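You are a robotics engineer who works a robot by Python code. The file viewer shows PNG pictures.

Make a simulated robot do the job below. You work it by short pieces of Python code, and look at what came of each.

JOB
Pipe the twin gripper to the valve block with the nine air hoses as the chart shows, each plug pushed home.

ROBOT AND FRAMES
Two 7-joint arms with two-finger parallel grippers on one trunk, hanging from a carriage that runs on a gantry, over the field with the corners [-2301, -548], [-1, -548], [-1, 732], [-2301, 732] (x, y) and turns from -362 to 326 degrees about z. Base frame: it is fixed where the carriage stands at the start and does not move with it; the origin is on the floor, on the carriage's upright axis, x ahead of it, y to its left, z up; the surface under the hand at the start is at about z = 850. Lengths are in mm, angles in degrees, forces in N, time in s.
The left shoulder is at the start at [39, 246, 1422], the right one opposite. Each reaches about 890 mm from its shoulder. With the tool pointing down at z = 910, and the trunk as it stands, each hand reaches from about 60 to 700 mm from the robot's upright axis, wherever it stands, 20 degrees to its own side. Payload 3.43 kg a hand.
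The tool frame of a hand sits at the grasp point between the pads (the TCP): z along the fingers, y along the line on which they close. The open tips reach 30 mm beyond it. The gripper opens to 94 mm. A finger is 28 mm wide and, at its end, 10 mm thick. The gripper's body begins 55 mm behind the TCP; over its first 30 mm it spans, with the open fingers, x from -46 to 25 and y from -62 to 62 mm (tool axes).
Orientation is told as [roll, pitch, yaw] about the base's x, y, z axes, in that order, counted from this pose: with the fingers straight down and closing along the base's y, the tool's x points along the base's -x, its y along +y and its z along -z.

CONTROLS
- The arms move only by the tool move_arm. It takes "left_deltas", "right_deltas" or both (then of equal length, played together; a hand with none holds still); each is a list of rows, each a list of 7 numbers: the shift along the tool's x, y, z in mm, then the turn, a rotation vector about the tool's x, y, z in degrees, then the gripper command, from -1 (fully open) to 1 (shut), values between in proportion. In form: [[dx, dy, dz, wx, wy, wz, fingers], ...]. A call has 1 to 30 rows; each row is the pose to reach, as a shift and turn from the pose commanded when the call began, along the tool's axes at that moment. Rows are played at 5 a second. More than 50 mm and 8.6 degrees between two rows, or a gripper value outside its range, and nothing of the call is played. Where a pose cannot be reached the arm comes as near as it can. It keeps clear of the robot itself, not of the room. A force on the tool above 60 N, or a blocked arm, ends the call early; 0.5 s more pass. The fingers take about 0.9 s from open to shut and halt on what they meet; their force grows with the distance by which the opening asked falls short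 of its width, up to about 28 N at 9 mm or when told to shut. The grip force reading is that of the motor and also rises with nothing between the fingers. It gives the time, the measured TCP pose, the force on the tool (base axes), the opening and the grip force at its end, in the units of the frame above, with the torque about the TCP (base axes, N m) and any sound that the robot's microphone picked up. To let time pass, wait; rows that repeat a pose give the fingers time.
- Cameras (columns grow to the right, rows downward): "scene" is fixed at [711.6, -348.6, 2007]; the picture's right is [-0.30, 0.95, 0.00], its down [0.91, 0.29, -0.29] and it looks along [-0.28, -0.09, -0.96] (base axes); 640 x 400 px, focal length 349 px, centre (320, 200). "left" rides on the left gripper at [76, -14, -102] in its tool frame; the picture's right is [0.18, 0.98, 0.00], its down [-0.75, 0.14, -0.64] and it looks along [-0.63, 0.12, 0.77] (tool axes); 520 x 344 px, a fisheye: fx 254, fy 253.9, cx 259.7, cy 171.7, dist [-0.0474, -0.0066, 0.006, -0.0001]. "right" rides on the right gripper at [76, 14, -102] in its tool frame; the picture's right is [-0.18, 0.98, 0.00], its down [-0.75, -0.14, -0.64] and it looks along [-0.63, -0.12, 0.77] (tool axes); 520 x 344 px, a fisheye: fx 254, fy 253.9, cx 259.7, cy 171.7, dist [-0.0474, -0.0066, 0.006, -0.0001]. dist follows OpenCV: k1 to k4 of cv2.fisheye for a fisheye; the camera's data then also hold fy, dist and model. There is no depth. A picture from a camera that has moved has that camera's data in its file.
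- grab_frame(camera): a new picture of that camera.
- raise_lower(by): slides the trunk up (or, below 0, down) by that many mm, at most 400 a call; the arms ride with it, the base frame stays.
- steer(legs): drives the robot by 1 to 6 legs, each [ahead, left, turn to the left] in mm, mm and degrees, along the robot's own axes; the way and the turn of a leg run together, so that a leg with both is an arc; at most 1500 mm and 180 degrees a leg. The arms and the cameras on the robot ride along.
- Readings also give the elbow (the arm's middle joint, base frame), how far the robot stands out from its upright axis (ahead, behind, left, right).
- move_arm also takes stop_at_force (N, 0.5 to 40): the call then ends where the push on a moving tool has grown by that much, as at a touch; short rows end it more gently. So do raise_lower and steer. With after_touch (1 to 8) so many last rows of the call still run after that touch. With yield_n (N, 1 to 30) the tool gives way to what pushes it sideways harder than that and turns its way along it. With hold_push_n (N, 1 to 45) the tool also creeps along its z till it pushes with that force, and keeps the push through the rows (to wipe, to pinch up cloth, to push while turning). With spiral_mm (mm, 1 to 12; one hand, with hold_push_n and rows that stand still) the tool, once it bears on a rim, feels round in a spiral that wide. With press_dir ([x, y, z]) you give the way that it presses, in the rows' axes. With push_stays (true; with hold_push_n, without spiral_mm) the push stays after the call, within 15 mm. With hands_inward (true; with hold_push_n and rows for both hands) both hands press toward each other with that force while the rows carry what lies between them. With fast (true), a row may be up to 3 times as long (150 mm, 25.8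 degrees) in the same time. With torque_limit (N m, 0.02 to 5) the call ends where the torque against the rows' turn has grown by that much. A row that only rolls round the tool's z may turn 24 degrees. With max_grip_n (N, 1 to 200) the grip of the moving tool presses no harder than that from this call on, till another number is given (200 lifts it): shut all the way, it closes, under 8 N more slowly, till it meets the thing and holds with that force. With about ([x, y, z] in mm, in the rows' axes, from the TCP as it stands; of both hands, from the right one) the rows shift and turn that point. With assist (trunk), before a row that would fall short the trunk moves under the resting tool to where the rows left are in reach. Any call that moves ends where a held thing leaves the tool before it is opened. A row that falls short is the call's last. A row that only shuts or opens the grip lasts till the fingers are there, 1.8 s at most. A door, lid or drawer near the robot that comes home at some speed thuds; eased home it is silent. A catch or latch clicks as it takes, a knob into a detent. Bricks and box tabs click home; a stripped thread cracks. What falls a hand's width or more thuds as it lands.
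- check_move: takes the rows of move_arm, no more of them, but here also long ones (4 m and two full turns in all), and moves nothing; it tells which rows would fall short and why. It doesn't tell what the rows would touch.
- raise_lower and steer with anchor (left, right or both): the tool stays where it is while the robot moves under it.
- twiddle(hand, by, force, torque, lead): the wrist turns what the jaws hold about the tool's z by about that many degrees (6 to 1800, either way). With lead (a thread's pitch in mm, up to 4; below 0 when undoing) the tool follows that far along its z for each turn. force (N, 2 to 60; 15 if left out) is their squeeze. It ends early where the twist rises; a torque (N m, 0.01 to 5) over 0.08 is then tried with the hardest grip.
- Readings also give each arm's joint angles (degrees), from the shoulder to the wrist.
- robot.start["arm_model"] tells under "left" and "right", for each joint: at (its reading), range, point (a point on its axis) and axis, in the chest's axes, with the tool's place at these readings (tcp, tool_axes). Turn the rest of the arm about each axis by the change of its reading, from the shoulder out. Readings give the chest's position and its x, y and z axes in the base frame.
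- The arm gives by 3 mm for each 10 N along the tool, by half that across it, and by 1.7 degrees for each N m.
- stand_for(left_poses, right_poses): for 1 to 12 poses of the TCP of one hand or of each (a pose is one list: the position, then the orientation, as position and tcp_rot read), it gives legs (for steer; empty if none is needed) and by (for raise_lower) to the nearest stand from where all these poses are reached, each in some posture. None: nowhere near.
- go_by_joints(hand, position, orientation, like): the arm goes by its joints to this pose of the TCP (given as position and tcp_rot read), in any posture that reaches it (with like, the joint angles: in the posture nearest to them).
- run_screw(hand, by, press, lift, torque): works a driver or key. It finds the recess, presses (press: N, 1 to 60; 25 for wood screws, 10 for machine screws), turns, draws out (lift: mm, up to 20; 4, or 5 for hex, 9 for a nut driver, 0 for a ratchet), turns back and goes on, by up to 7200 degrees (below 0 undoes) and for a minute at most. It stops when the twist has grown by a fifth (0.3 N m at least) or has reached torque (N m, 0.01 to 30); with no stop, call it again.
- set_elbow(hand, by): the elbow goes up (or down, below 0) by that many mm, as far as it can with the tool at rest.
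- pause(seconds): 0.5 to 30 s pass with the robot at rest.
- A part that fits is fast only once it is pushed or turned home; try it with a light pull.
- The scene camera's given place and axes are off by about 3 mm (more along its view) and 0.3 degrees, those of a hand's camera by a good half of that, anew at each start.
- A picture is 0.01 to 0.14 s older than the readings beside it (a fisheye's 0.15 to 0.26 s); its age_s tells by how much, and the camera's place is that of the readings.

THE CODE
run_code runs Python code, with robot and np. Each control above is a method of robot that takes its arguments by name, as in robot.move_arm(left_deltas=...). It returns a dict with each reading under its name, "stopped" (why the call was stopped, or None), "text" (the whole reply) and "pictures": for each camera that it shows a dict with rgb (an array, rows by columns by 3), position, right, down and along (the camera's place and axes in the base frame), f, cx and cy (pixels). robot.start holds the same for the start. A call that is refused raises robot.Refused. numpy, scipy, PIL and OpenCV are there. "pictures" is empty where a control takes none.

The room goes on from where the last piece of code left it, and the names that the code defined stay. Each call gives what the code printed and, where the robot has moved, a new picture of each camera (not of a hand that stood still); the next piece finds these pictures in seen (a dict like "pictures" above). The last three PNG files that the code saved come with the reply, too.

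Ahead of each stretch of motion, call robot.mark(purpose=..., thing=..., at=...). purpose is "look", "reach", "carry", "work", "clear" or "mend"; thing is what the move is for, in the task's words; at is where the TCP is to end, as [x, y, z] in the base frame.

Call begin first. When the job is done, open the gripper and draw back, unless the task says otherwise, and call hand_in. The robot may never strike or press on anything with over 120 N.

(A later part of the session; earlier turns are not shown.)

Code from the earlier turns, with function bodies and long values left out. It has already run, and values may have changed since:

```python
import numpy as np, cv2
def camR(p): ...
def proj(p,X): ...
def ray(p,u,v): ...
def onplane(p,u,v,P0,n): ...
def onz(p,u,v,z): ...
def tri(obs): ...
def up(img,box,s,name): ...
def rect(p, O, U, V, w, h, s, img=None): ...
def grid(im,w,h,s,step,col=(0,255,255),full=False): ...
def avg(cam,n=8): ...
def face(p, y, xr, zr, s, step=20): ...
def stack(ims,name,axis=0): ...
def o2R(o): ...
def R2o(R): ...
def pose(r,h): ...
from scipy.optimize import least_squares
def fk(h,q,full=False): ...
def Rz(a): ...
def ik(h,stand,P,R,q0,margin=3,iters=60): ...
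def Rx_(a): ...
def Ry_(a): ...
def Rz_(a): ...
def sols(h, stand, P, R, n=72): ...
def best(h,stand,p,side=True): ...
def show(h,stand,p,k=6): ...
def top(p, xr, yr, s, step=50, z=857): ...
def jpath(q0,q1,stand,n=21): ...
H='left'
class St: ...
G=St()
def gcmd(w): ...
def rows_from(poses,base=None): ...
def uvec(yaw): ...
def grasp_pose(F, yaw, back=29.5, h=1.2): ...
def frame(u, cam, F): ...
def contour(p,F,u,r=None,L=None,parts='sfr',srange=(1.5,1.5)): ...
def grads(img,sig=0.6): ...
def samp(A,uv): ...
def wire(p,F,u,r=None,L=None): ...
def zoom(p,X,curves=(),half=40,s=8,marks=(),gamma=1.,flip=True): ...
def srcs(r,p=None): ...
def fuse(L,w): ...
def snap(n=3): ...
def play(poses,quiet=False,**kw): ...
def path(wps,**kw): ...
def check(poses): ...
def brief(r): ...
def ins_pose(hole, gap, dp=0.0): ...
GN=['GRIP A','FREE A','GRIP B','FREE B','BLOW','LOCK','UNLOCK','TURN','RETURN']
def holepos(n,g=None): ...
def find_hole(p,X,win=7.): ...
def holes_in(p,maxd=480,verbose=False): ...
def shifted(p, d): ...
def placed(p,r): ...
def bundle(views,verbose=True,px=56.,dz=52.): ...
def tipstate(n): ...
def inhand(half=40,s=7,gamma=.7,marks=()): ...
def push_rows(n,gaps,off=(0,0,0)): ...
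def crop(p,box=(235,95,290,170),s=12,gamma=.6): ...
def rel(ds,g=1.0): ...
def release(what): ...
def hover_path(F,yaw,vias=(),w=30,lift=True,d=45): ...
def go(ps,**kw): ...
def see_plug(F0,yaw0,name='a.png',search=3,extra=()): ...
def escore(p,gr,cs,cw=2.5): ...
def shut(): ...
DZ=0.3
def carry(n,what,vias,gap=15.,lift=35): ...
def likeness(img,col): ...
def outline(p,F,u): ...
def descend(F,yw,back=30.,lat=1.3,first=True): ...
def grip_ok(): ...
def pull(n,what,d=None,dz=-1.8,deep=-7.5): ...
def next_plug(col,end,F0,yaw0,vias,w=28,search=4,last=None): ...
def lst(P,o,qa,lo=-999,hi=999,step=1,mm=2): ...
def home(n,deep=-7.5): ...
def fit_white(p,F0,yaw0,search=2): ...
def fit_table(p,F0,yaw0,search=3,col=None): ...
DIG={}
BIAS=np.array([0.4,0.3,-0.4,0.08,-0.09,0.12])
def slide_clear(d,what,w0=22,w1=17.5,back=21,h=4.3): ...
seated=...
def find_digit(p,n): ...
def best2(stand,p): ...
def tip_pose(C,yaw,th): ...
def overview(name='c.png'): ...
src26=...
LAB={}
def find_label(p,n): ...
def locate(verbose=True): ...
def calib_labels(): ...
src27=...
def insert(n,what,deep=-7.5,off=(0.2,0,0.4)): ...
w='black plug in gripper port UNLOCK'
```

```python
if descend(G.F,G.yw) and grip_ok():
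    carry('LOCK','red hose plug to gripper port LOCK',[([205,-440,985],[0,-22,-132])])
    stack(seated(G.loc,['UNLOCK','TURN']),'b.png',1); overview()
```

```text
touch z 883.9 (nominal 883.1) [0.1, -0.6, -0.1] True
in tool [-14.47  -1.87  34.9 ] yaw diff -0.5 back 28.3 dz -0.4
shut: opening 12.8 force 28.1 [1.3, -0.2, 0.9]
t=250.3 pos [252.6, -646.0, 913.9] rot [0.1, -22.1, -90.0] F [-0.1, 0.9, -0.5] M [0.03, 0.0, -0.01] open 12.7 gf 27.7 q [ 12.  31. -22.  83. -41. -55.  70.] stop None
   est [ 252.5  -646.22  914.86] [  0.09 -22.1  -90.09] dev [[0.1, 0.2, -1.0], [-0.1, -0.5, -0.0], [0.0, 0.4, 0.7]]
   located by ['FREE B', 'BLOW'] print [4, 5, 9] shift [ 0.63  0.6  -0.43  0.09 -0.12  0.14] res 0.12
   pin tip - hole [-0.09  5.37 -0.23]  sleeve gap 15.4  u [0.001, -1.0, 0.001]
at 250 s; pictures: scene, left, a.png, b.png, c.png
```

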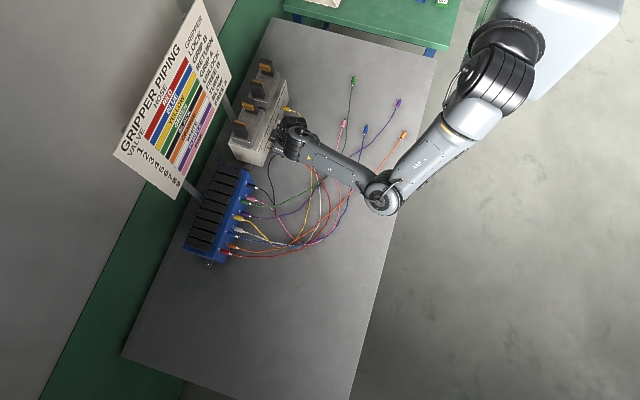

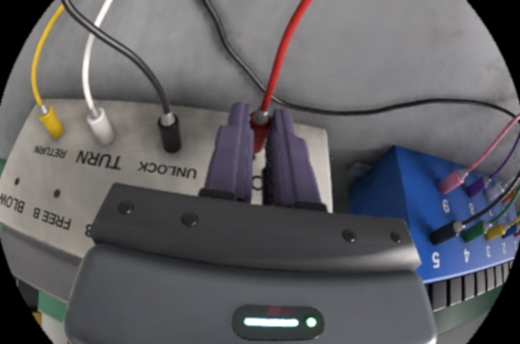

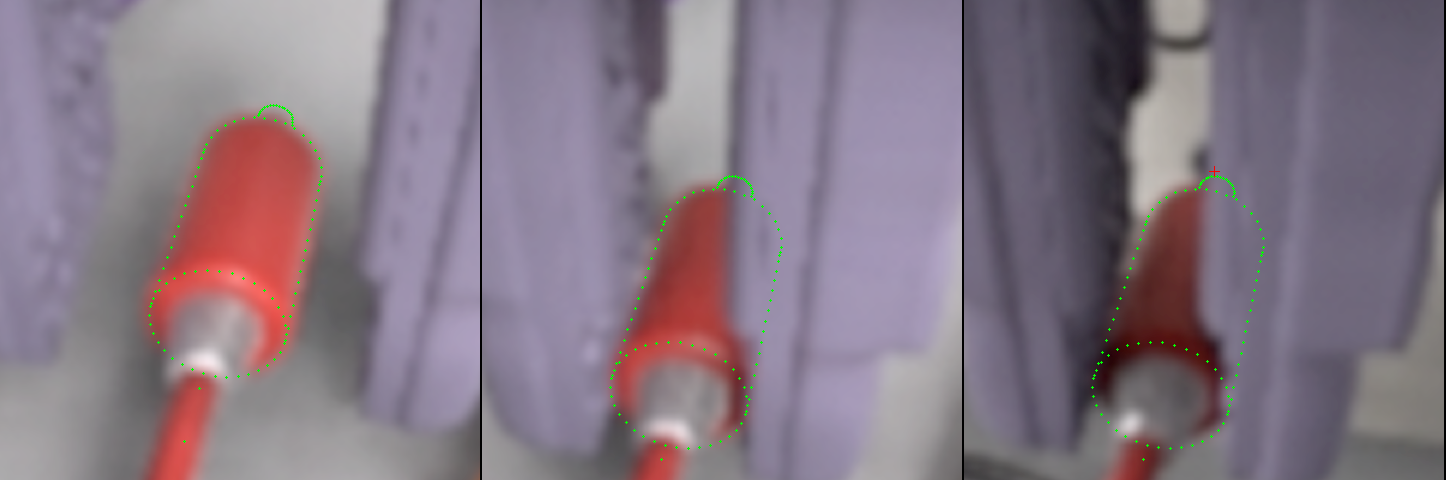

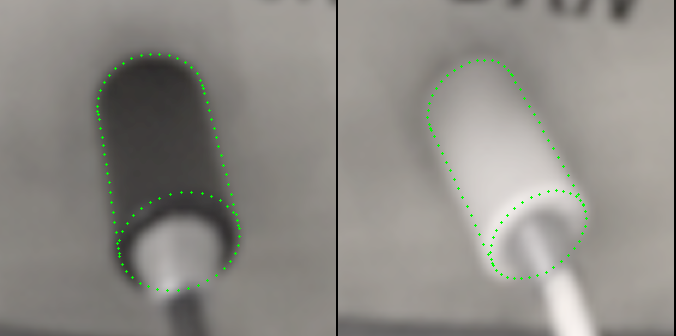

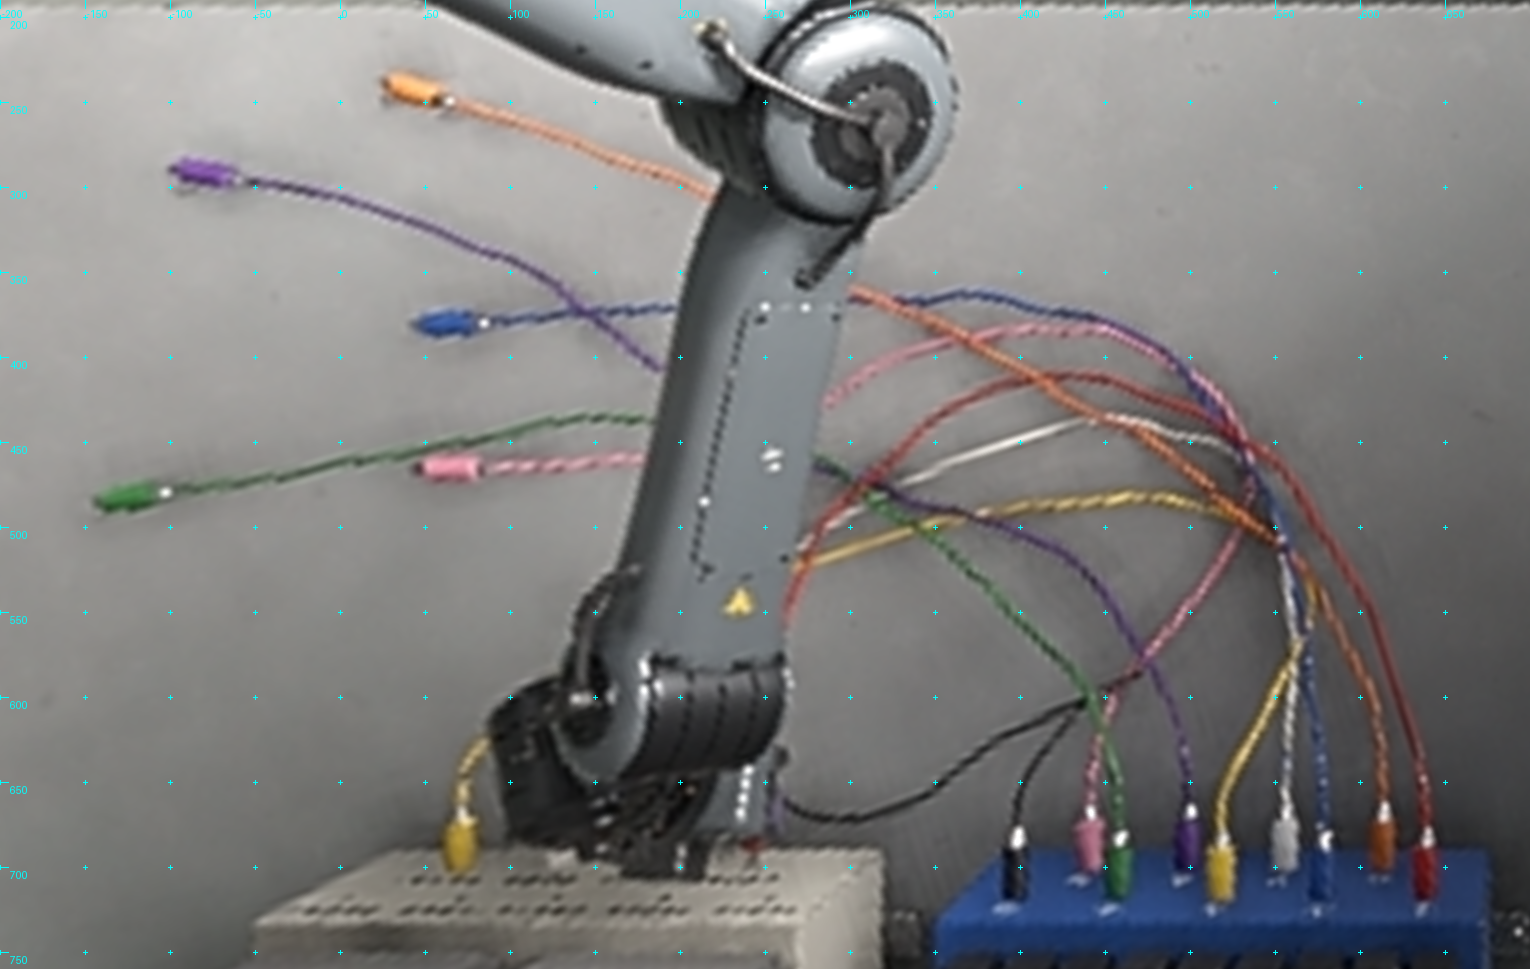

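```python
w='red plug in gripper port LOCK'
if insert('LOCK',w) and pull('LOCK',w):
    next_plug('green','near',(-141,-479),190,[([110,-540,1000],[0,-22,-130])],last=w,search=5)
    overview()
```

```text
pin tip - hole [ 0.49 -1.79  1.02]  sleeve gap 8.2  u [0.002, -1.0, -0.004]
   entry F [1.0, 7.8, 4.6] None
   pin tip - hole [ 0.46 -7.48  0.75]  sleeve gap 2.5  u [-0.0, -1.0, -0.016]
   home F [0.7, 18.9, 6.6] snap True None ['heard: snap']
   pin tip - hole [ 0.44 -7.48  0.72]  sleeve gap 2.5  u [0.003, -1.0, 0.002]
   pull F [0.9, -4.2, -2.7] moved 0.5 HOLDS []
t=258.5 pos [-98.5, -471.1, 926.1] rot [-0.3, -22.1, -169.7] F [0.2, 0.3, 0.1] M [-0.01, -0.01, -0.01] open 27.5 gf 0.1 q [ 23.  12. -54.  85. -58. -51.  39.] stop None
   est [ -98.   -471.86  926.41] [  -0.29  -22.08 -169.64] dev [[-0.5, 0.8, -0.3], [-0.1, -0.3, -0.3], [0.4, -0.2, 0.6]]
plug [-140.12 -478.93  856.5 ] 188.3 score 157
at 258 s; pictures: scene, left, a.png, b.png, c.png
```

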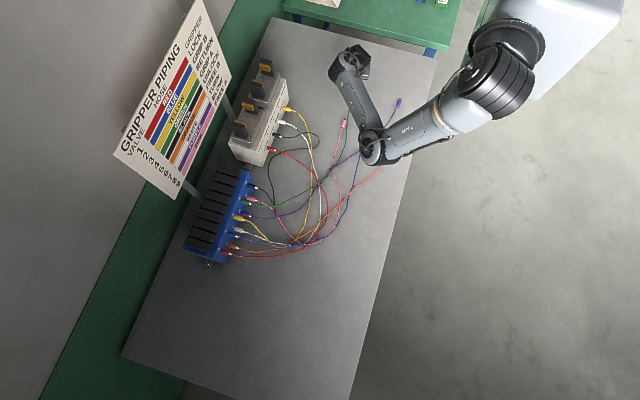

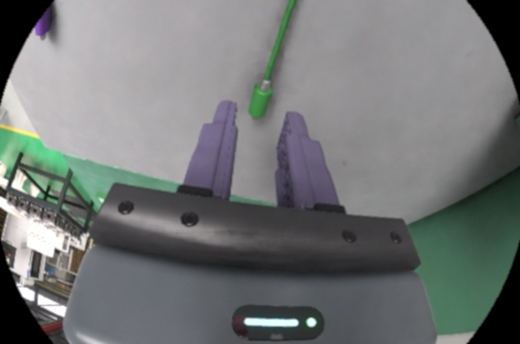

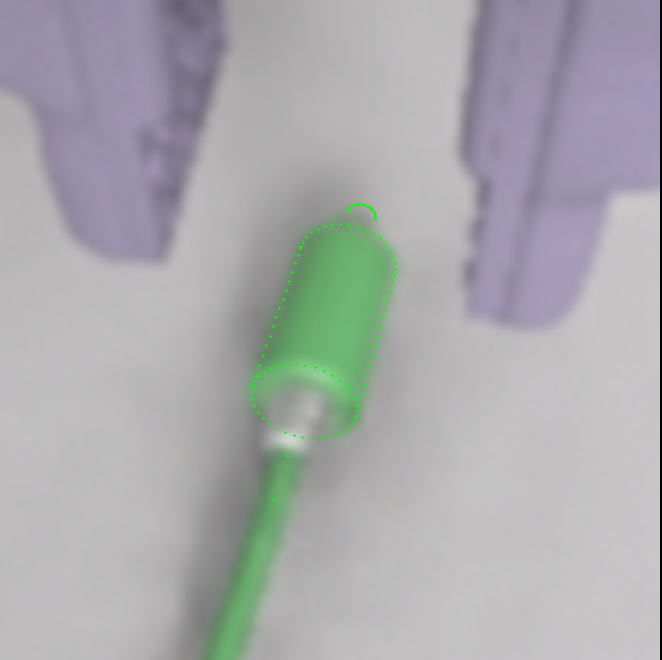

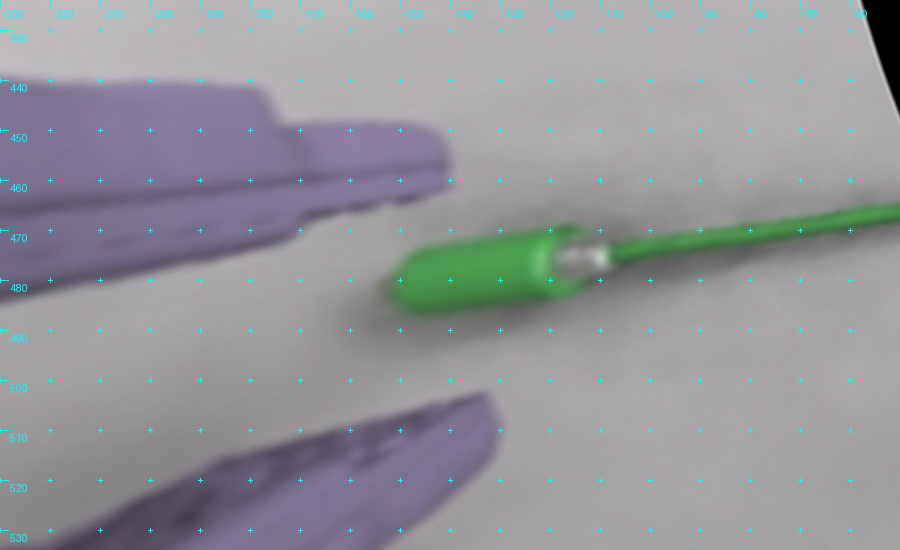

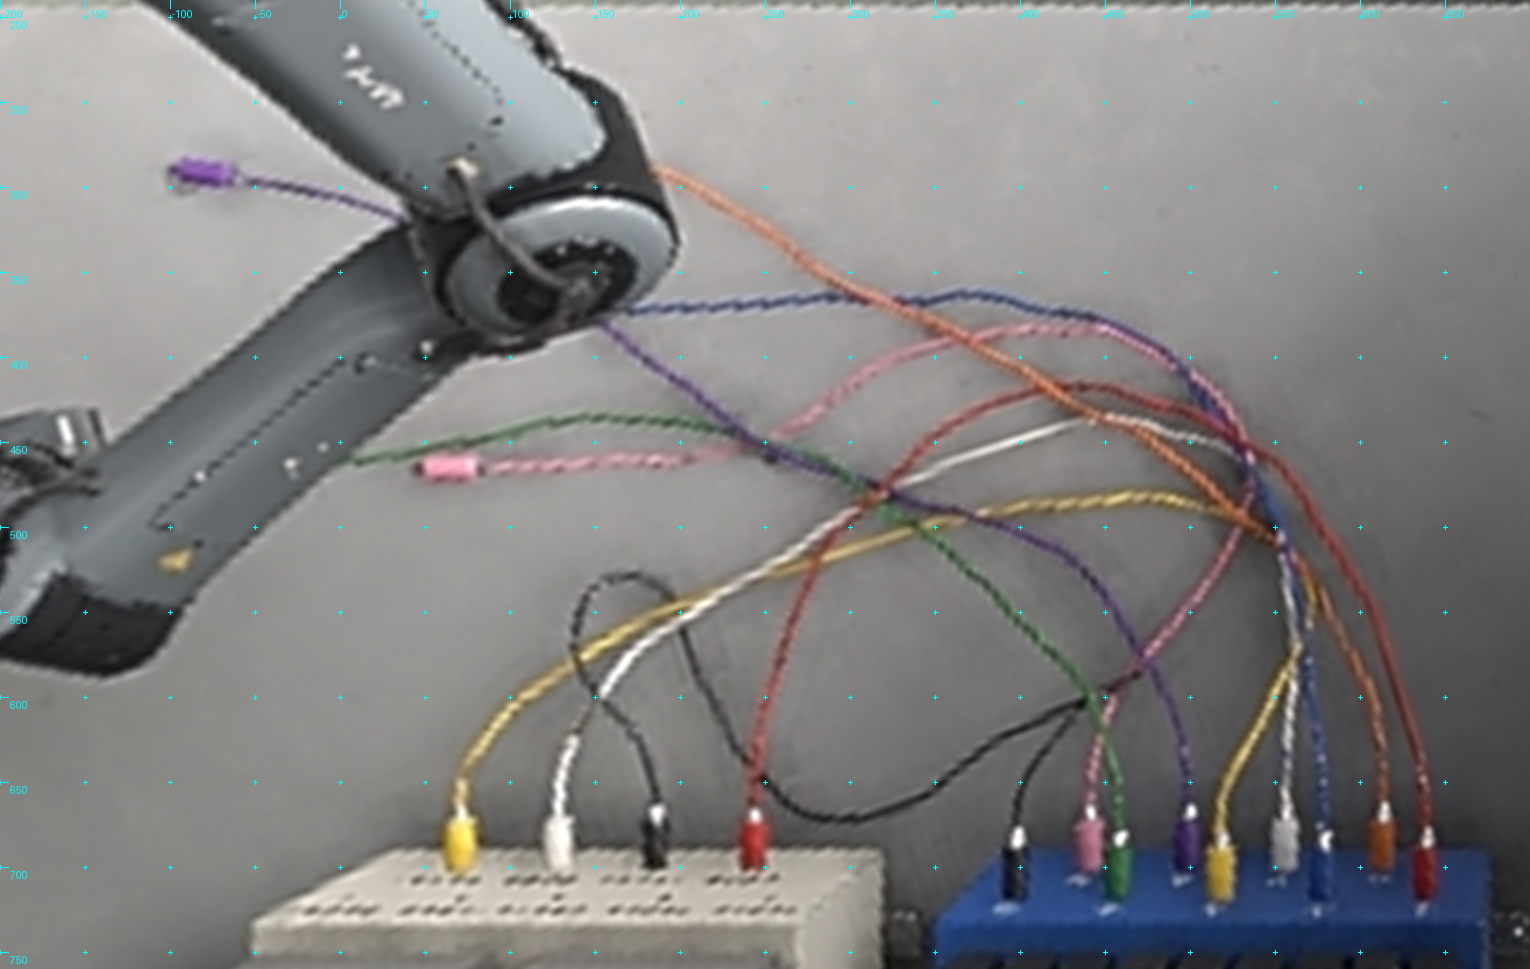

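```python
if descend(G.F,G.yw+0.5) and grip_ok():
    carry('GRIP A','green hose plug to gripper port GRIP A',[([60,-460,1030],[0,-22,-148]),([270,-520,1025],[0,-22,-105])])
    stack(seated(G.loc,['LOCK','UNLOCK','TURN']),'b.png',1); overview()
```

```text
touch z 883.1 (nominal 883.1) [0.7, 0.3, 0.7] True
in tool [-14.68  -2.77  34.98] yaw diff -0.7 back 28.5 dz 0.4
shut: opening 12.6 force 27.9 [0.8, -0.1, 0.1]
t=266.7 pos [281.9, -645.9, 966.9] rot [-0.1, -21.6, -90.1] F [0.8, -0.3, -0.4] M [-0.01, 0.0, -0.01] open 12.6 gf 28.1 q [ 28.  49. -45.  90. -54. -43. 100.] stop None
   est [ 281.59 -645.93  967.69] [ -0.15 -21.71 -90.13] dev [[0.3, 0.0, -0.8], [-0.8, 0.0, -0.2], [0.7, -0.1, 0.8]]
   located by ['FREE A', 'GRIP B', 'FREE B', 'BLOW'] print [5, 'FREE A', 'UNLOCK', 'RETURN'] shift [ 0.55  2.73 -0.68  0.12 -0.13  0.19] res 0.48
   pin tip - hole [0.78 7.76 0.07]  sleeve gap 17.8  u [0.0, -1.0, -0.006]
at 267 s; pictures: scene, left, a.png, b.png, c.png
```

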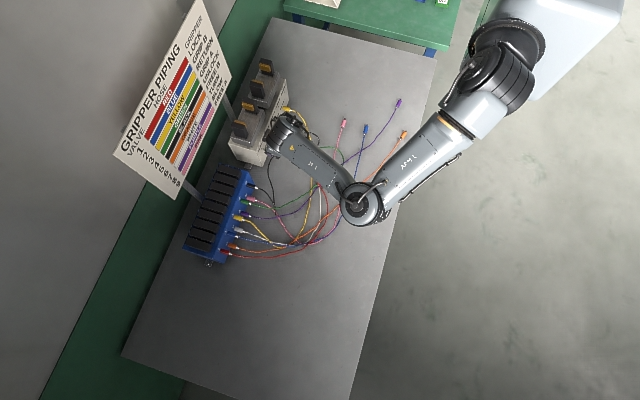

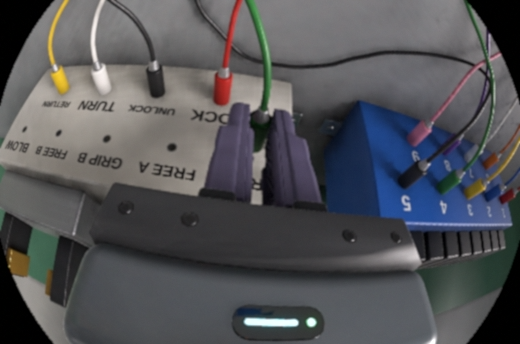

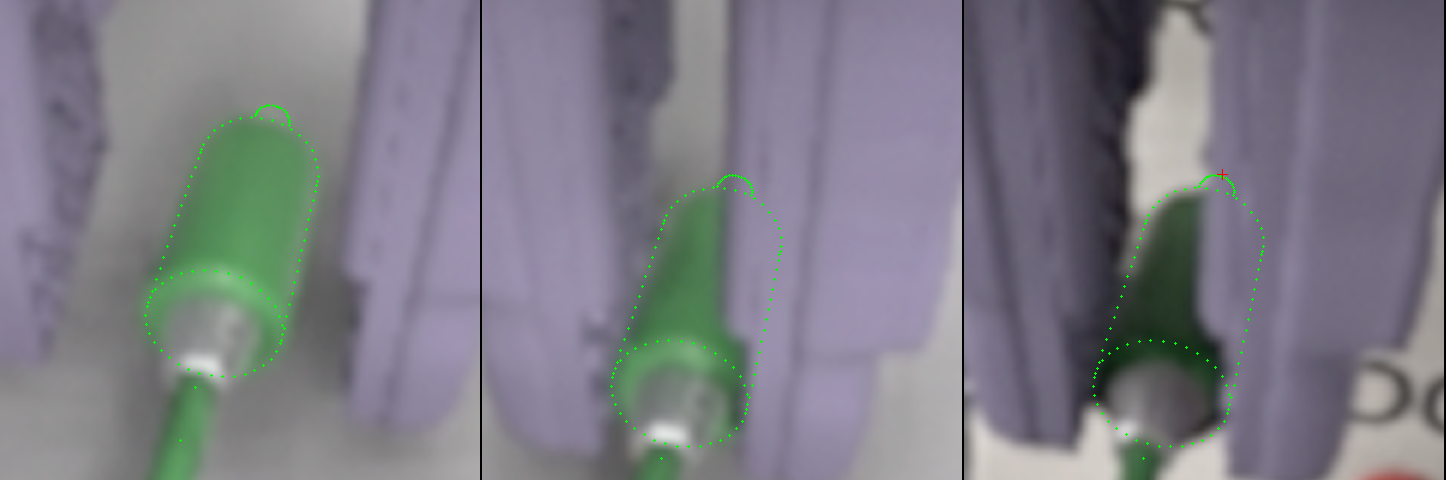

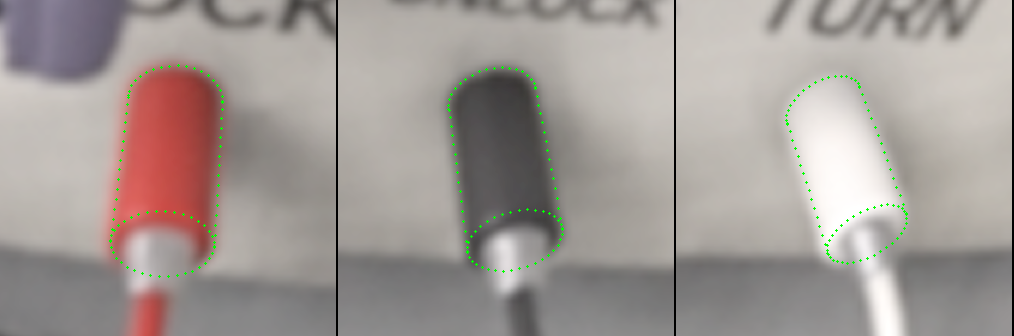

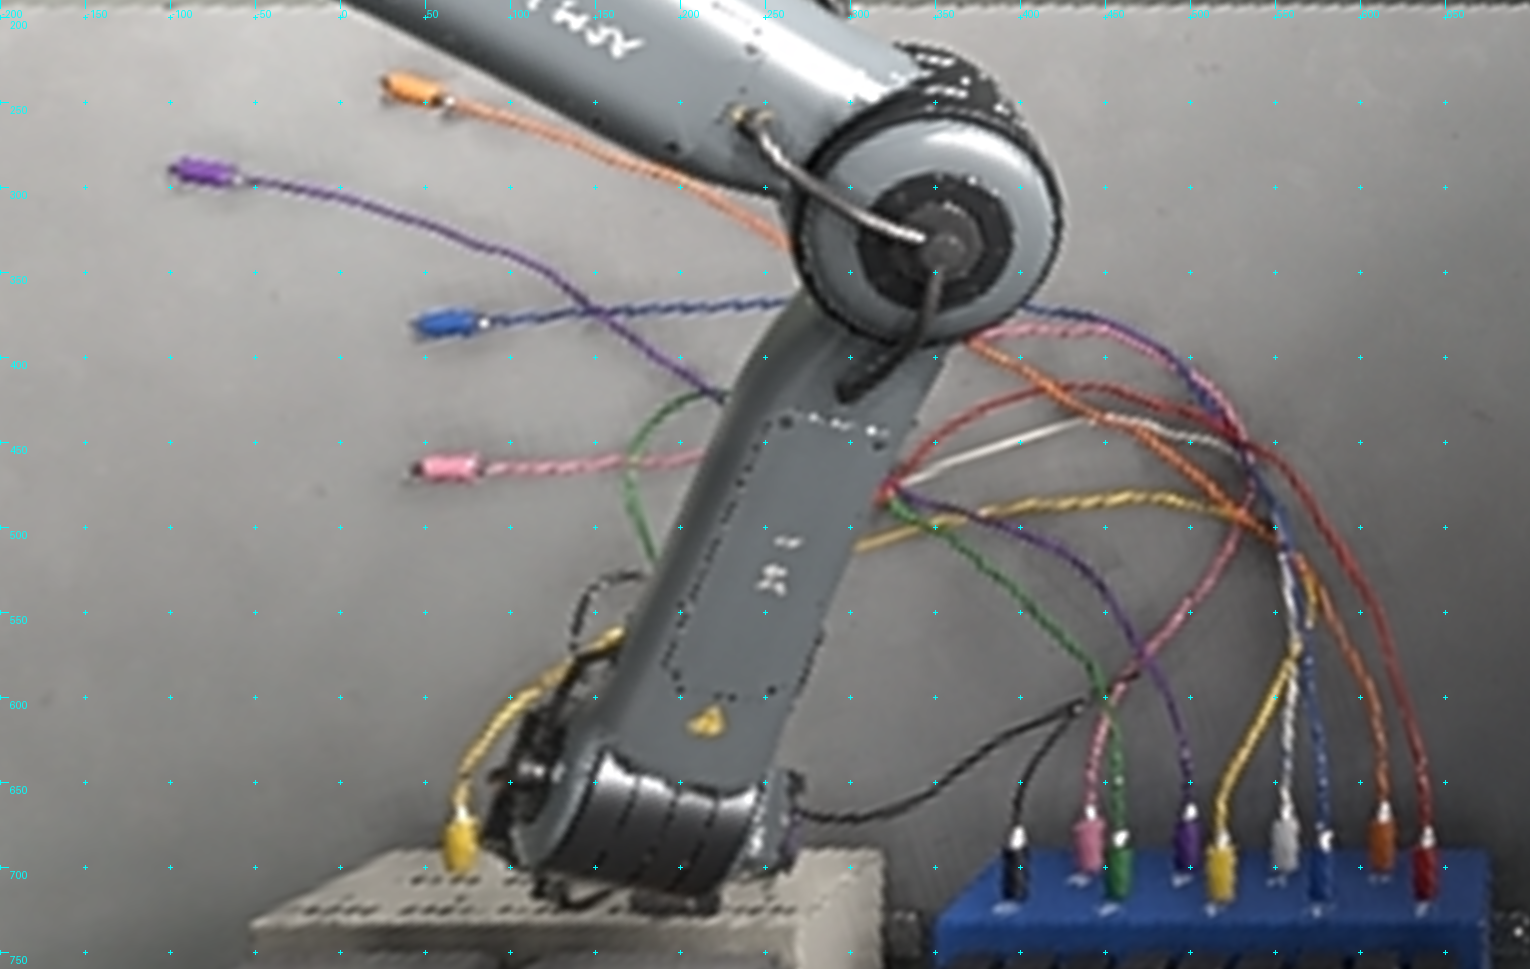

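```python
w='green plug in gripper port GRIP A'
if insert('GRIP A',w) and pull('GRIP A',w):
    next_plug('pink','near',(48,-459),181,[([185,-535,1020],[0,-22,-130])],last=w,search=5)
    overview()
```

```text
pin tip - hole [ 0.32 -3.45  0.8 ]  sleeve gap 6.6  u [0.008, -1.0, -0.003]
   entry F [1.7, 9.7, 6.3] None
   pin tip - hole [ 0.34 -8.58  0.44]  sleeve gap 1.4  u [0.002, -1.0, -0.022]
   home F [0.8, 21.5, 6.5] snap True None ['heard: snap']
   pin tip - hole [ 0.32 -8.5   0.52]  sleeve gap 1.5  u [0.007, -1.0, -0.002]
   pull F [-0.4, -0.5, 0.0] moved 0.6 CHECK []
at 271 s; pictures: scene, left, d.png
```

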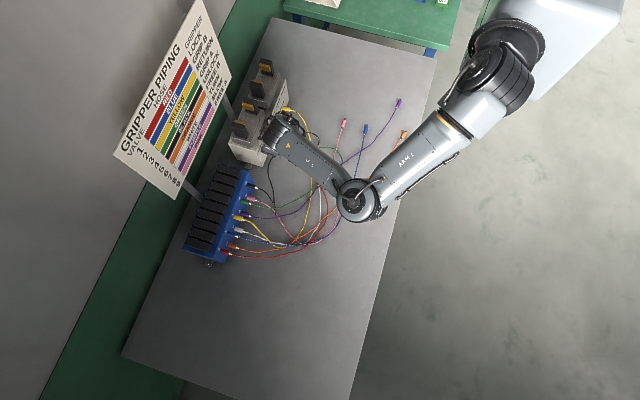

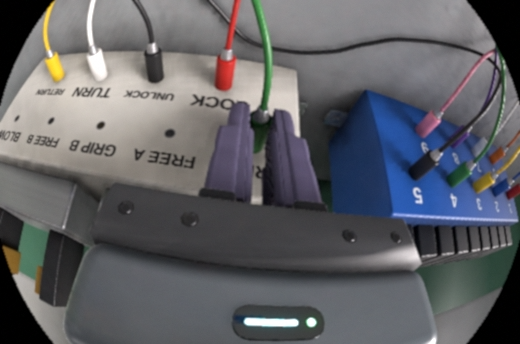

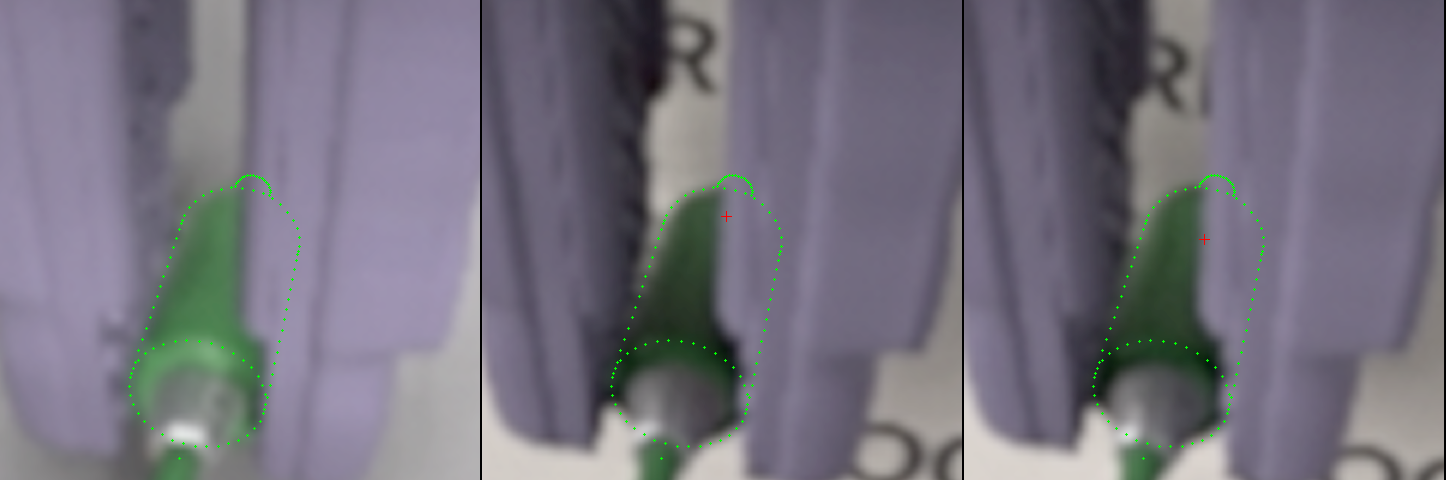

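```python
_pull=pull
def pull(n,what,d=None,dz=-2.0):
    if d is None:
        T,R=G.est; gap=(T+R@G.Ft-holepos(n))[1]; d=0.4*(gap+7.5+3.0)+0.6*(0.58*G.r[H+'_contact_force'][1]+3.2)
    return _pull(n,what,d=d,dz=dz)
if pull('GRIP A',w,d=2.7,dz=0):
    next_plug('pink','near',(48,-459),181,[([185,-535,1020],[0,-22,-130])],last=w,search=5)
    overview()
```

```text
pin tip - hole [ 0.35 -8.45  0.52]  sleeve gap 1.6  u [0.008, -1.0, 0.004]
   pull F [-0.3, -7.0, -3.6] moved 0.2 HOLDS []
t=275.9 pos [93.2, -458.0, 924.3] rot [-0.2, -21.8, -179.0] F [-0.5, -0.4, 0.0] M [0.01, 0.0, -0.03] open 27.5 gf 0.0 q [ 26.  43. -62. 102. -57. -29.  37.] stop None
   est [  92.9  -458.5   925.39] [  -0.22  -21.77 -178.97] dev [[0.3, 0.5, -1.1], [-0.1, -0.8, -0.0], [-0.1, 0.7, 0.8]]
plug [  48.97 -459.08  856.5 ] 179.2 score 112
at 276 s; pictures: scene, left, a.png, b.png, c.png
```

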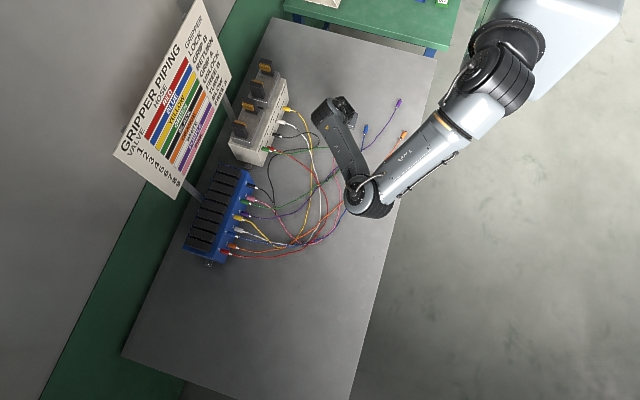

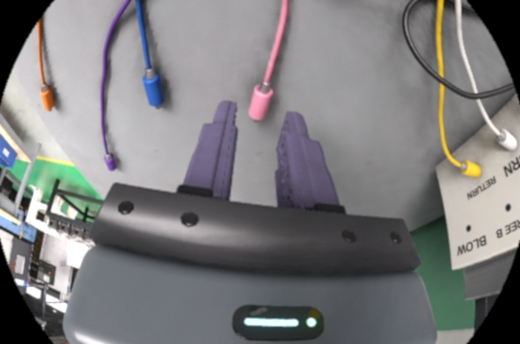

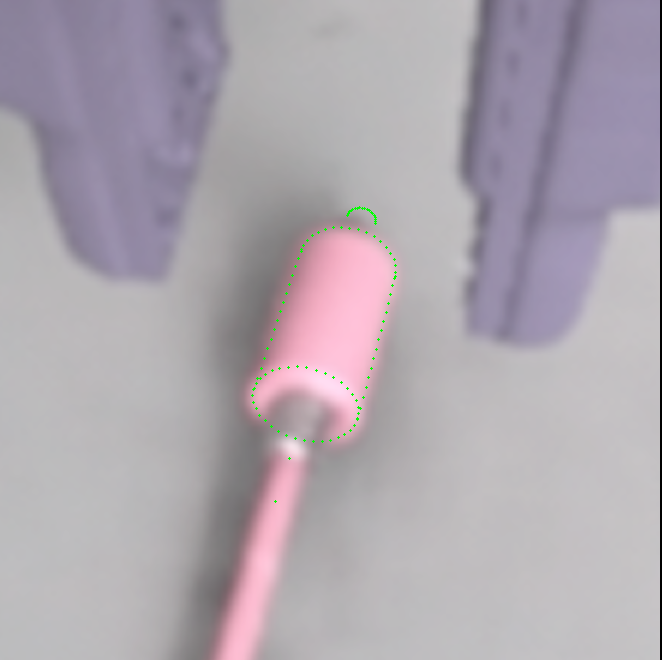

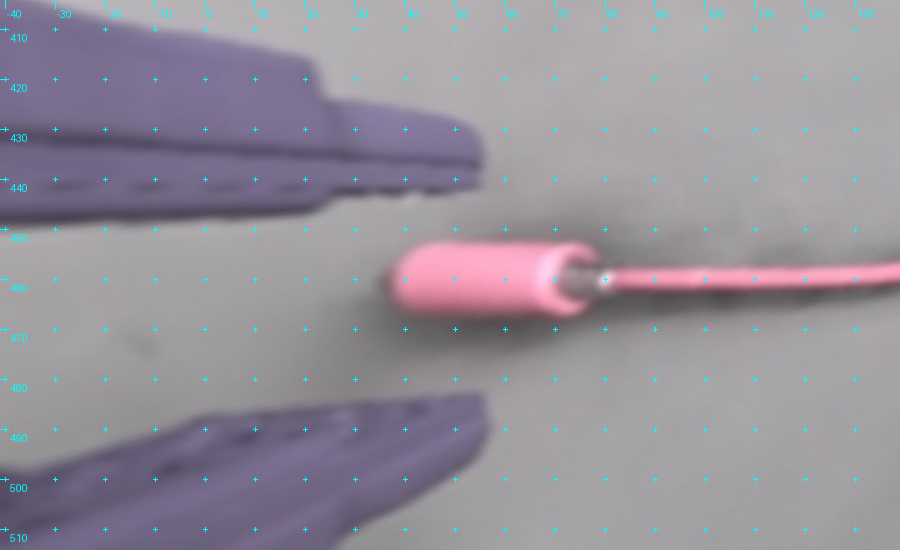

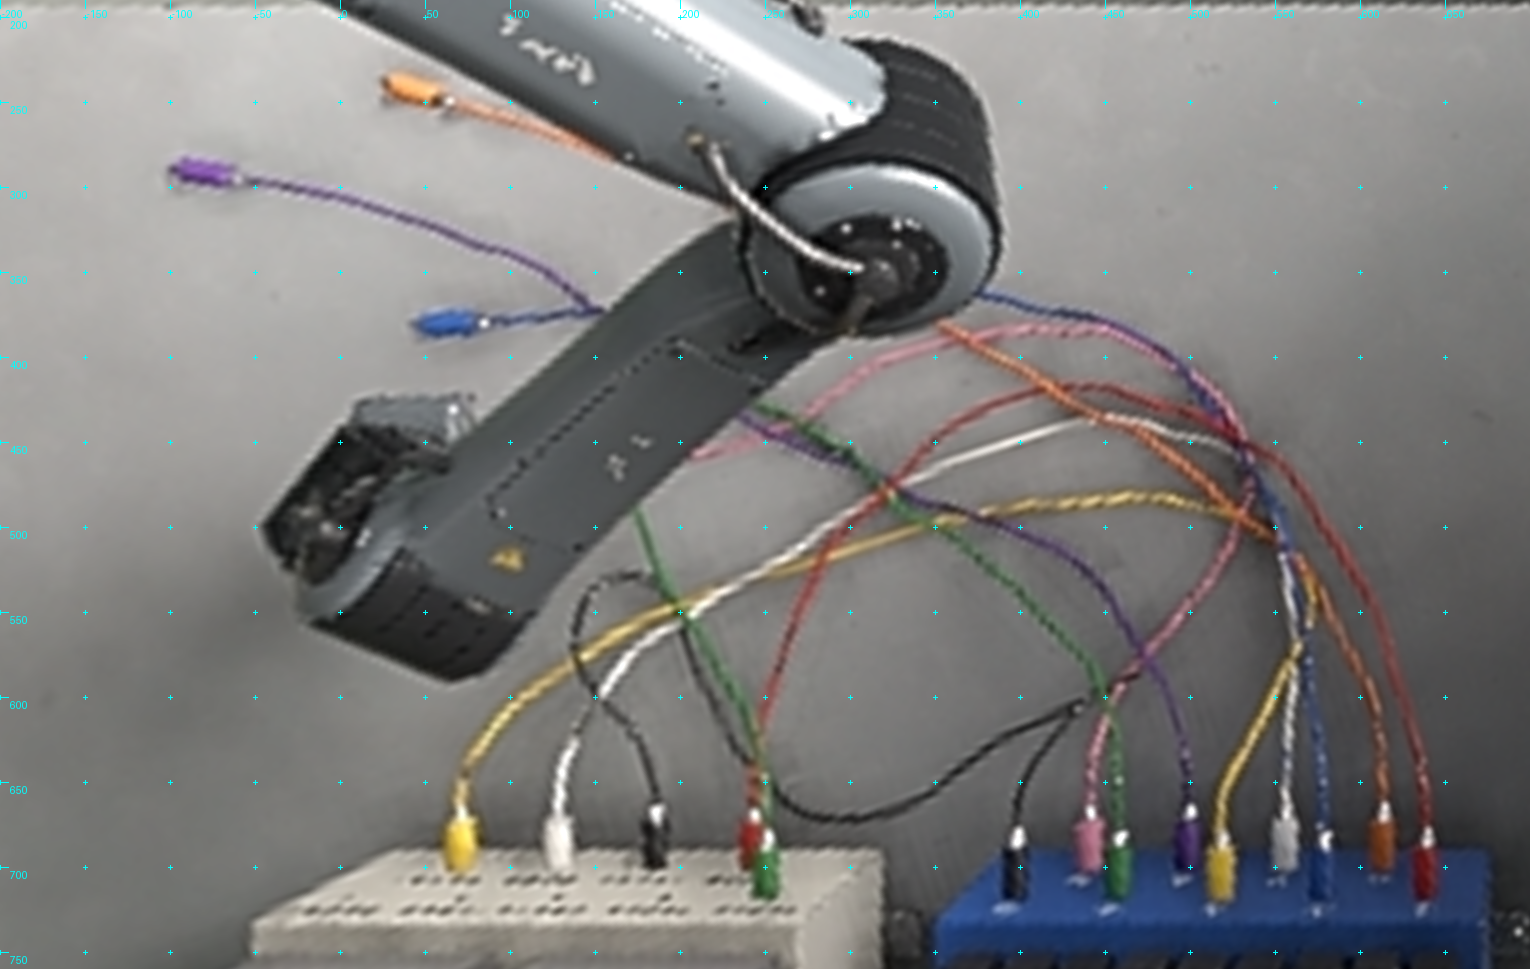

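```python
if descend(G.F,G.yw+0.5,back=30.8) and grip_ok():
    carry('FREE A','pink hose plug to gripper port FREE A',[([160,-535,1000],[0,-22,-130])])
    stack(seated(G.loc,['GRIP A','LOCK','UNLOCK']),'b.png',1)
```

```text
touch z 883.8 (nominal 883.1) [0.1, 0.1, 0.4] True
in tool [-16.34  -0.28  35.54] yaw diff -0.3 back 30.2 dz -0.3
shut: opening 12.5 force 27.4 [-0.3, -0.3, -0.4]
t=283.5 pos [225.4, -643.7, 966.9] rot [-0.3, -22.1, -90.0] F [0.7, -0.5, 0.4] M [0.02, -0.01, 0.0] open 12.4 gf 28.3 q [ 28.  42. -44.  91. -56. -50. 102.] stop None
   est [ 225.2  -642.93  966.76] [ -0.21 -22.03 -89.91] dev [[0.2, -0.8, 0.1], [0.2, 0.2, -0.4], [-0.3, 0.3, 0.4]]
   located by ['GRIP B', 'FREE B', 'BLOW'] print [4, 5, 'BLOW', 'RETURN'] shift [ 1.15 -0.14 -0.71  0.08 -0.13  0.25] res 0.1
   pin tip - hole [ 1.13  5.96 -0.53]  sleeve gap 16.0  u [0.005, -1.0, 0.003]
at 284 s; pictures: scene, left, a.png, b.png
```

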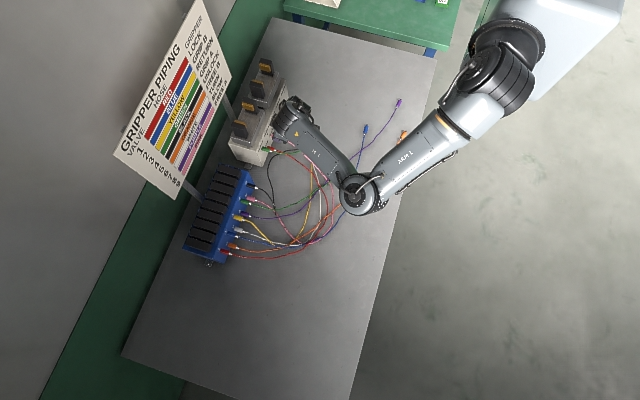

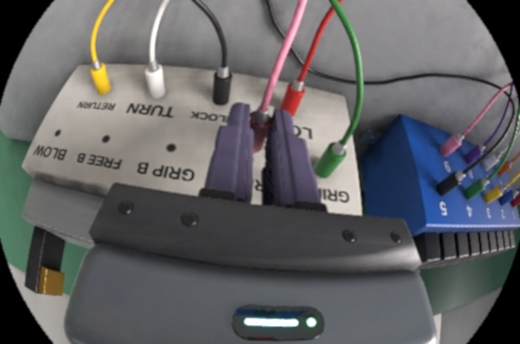

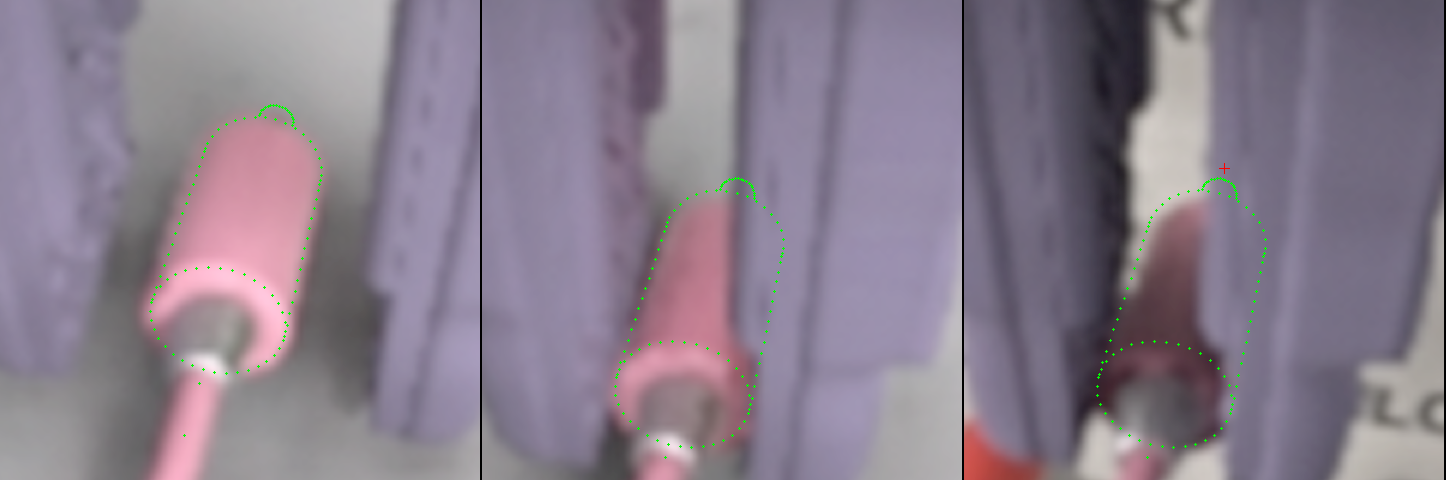

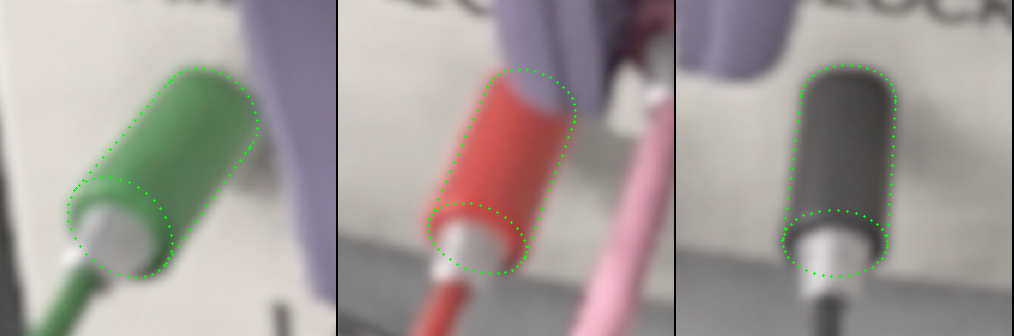

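```python
upt=np.array([-np.sin(np.radians(22)),0,-np.cos(np.radians(22))]); G.Ft=G.Ft-0.7*G.ut-0.5*upt; tipstate('FREE A')
w='pink plug in gripper port FREE A'
if insert('FREE A',w) and pull('FREE A',w):
    next_plug('blue','near',(46,-374),185,[([165,-505,1020],[0,-22,-130])],last=w,search=5)
    overview()
```

```text
pin tip - hole [ 1.12  6.66 -1.03]  sleeve gap 16.7  u [0.005, -1.0, 0.003]
   pin tip - hole [0.56 3.67 0.33]  sleeve gap 13.7  u [0.005, -1.0, 0.004]
   pin tip - hole [ 0.34 -1.94  0.76]  sleeve gap 8.1  u [-0.004, -1.0, -0.011]
   entry F [-0.8, 5.9, -0.3] None
   pin tip - hole [ 0.24 -9.07  0.12]  sleeve gap 0.9  u [-0.004, -1.0, -0.023]
   home F [-0.4, 14.7, 0.7] snap True None ['heard: snap']
   pin tip - hole [ 0.32 -9.28  1.04]  sleeve gap 0.7  u [0.001, -1.0, -0.002]
   pull F [-0.7, -5.5, -5.0] moved 0.4 HOLDS []
t=292.5 pos [93.0, -369.6, 925.7] rot [0.0, -21.6, -175.1] F [-0.3, 0.1, -1.0] M [0.0, -0.01, -0.02] open 28.1 gf 0.1 q [ 12.  48. -58. 116. -50. -39.  37.] stop None
   est [  93.23 -368.88  926.05] [  -0.04  -21.7  -175.14] dev [[-0.2, -0.7, -0.4], [0.4, 0.9, -1.2], [-0.3, -0.5, 1.7]]
plug [  50.37 -374.12  856.5 ] 183.0 score 193
at 292 s; pictures: scene, left, a.png, b.png, c.png
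```

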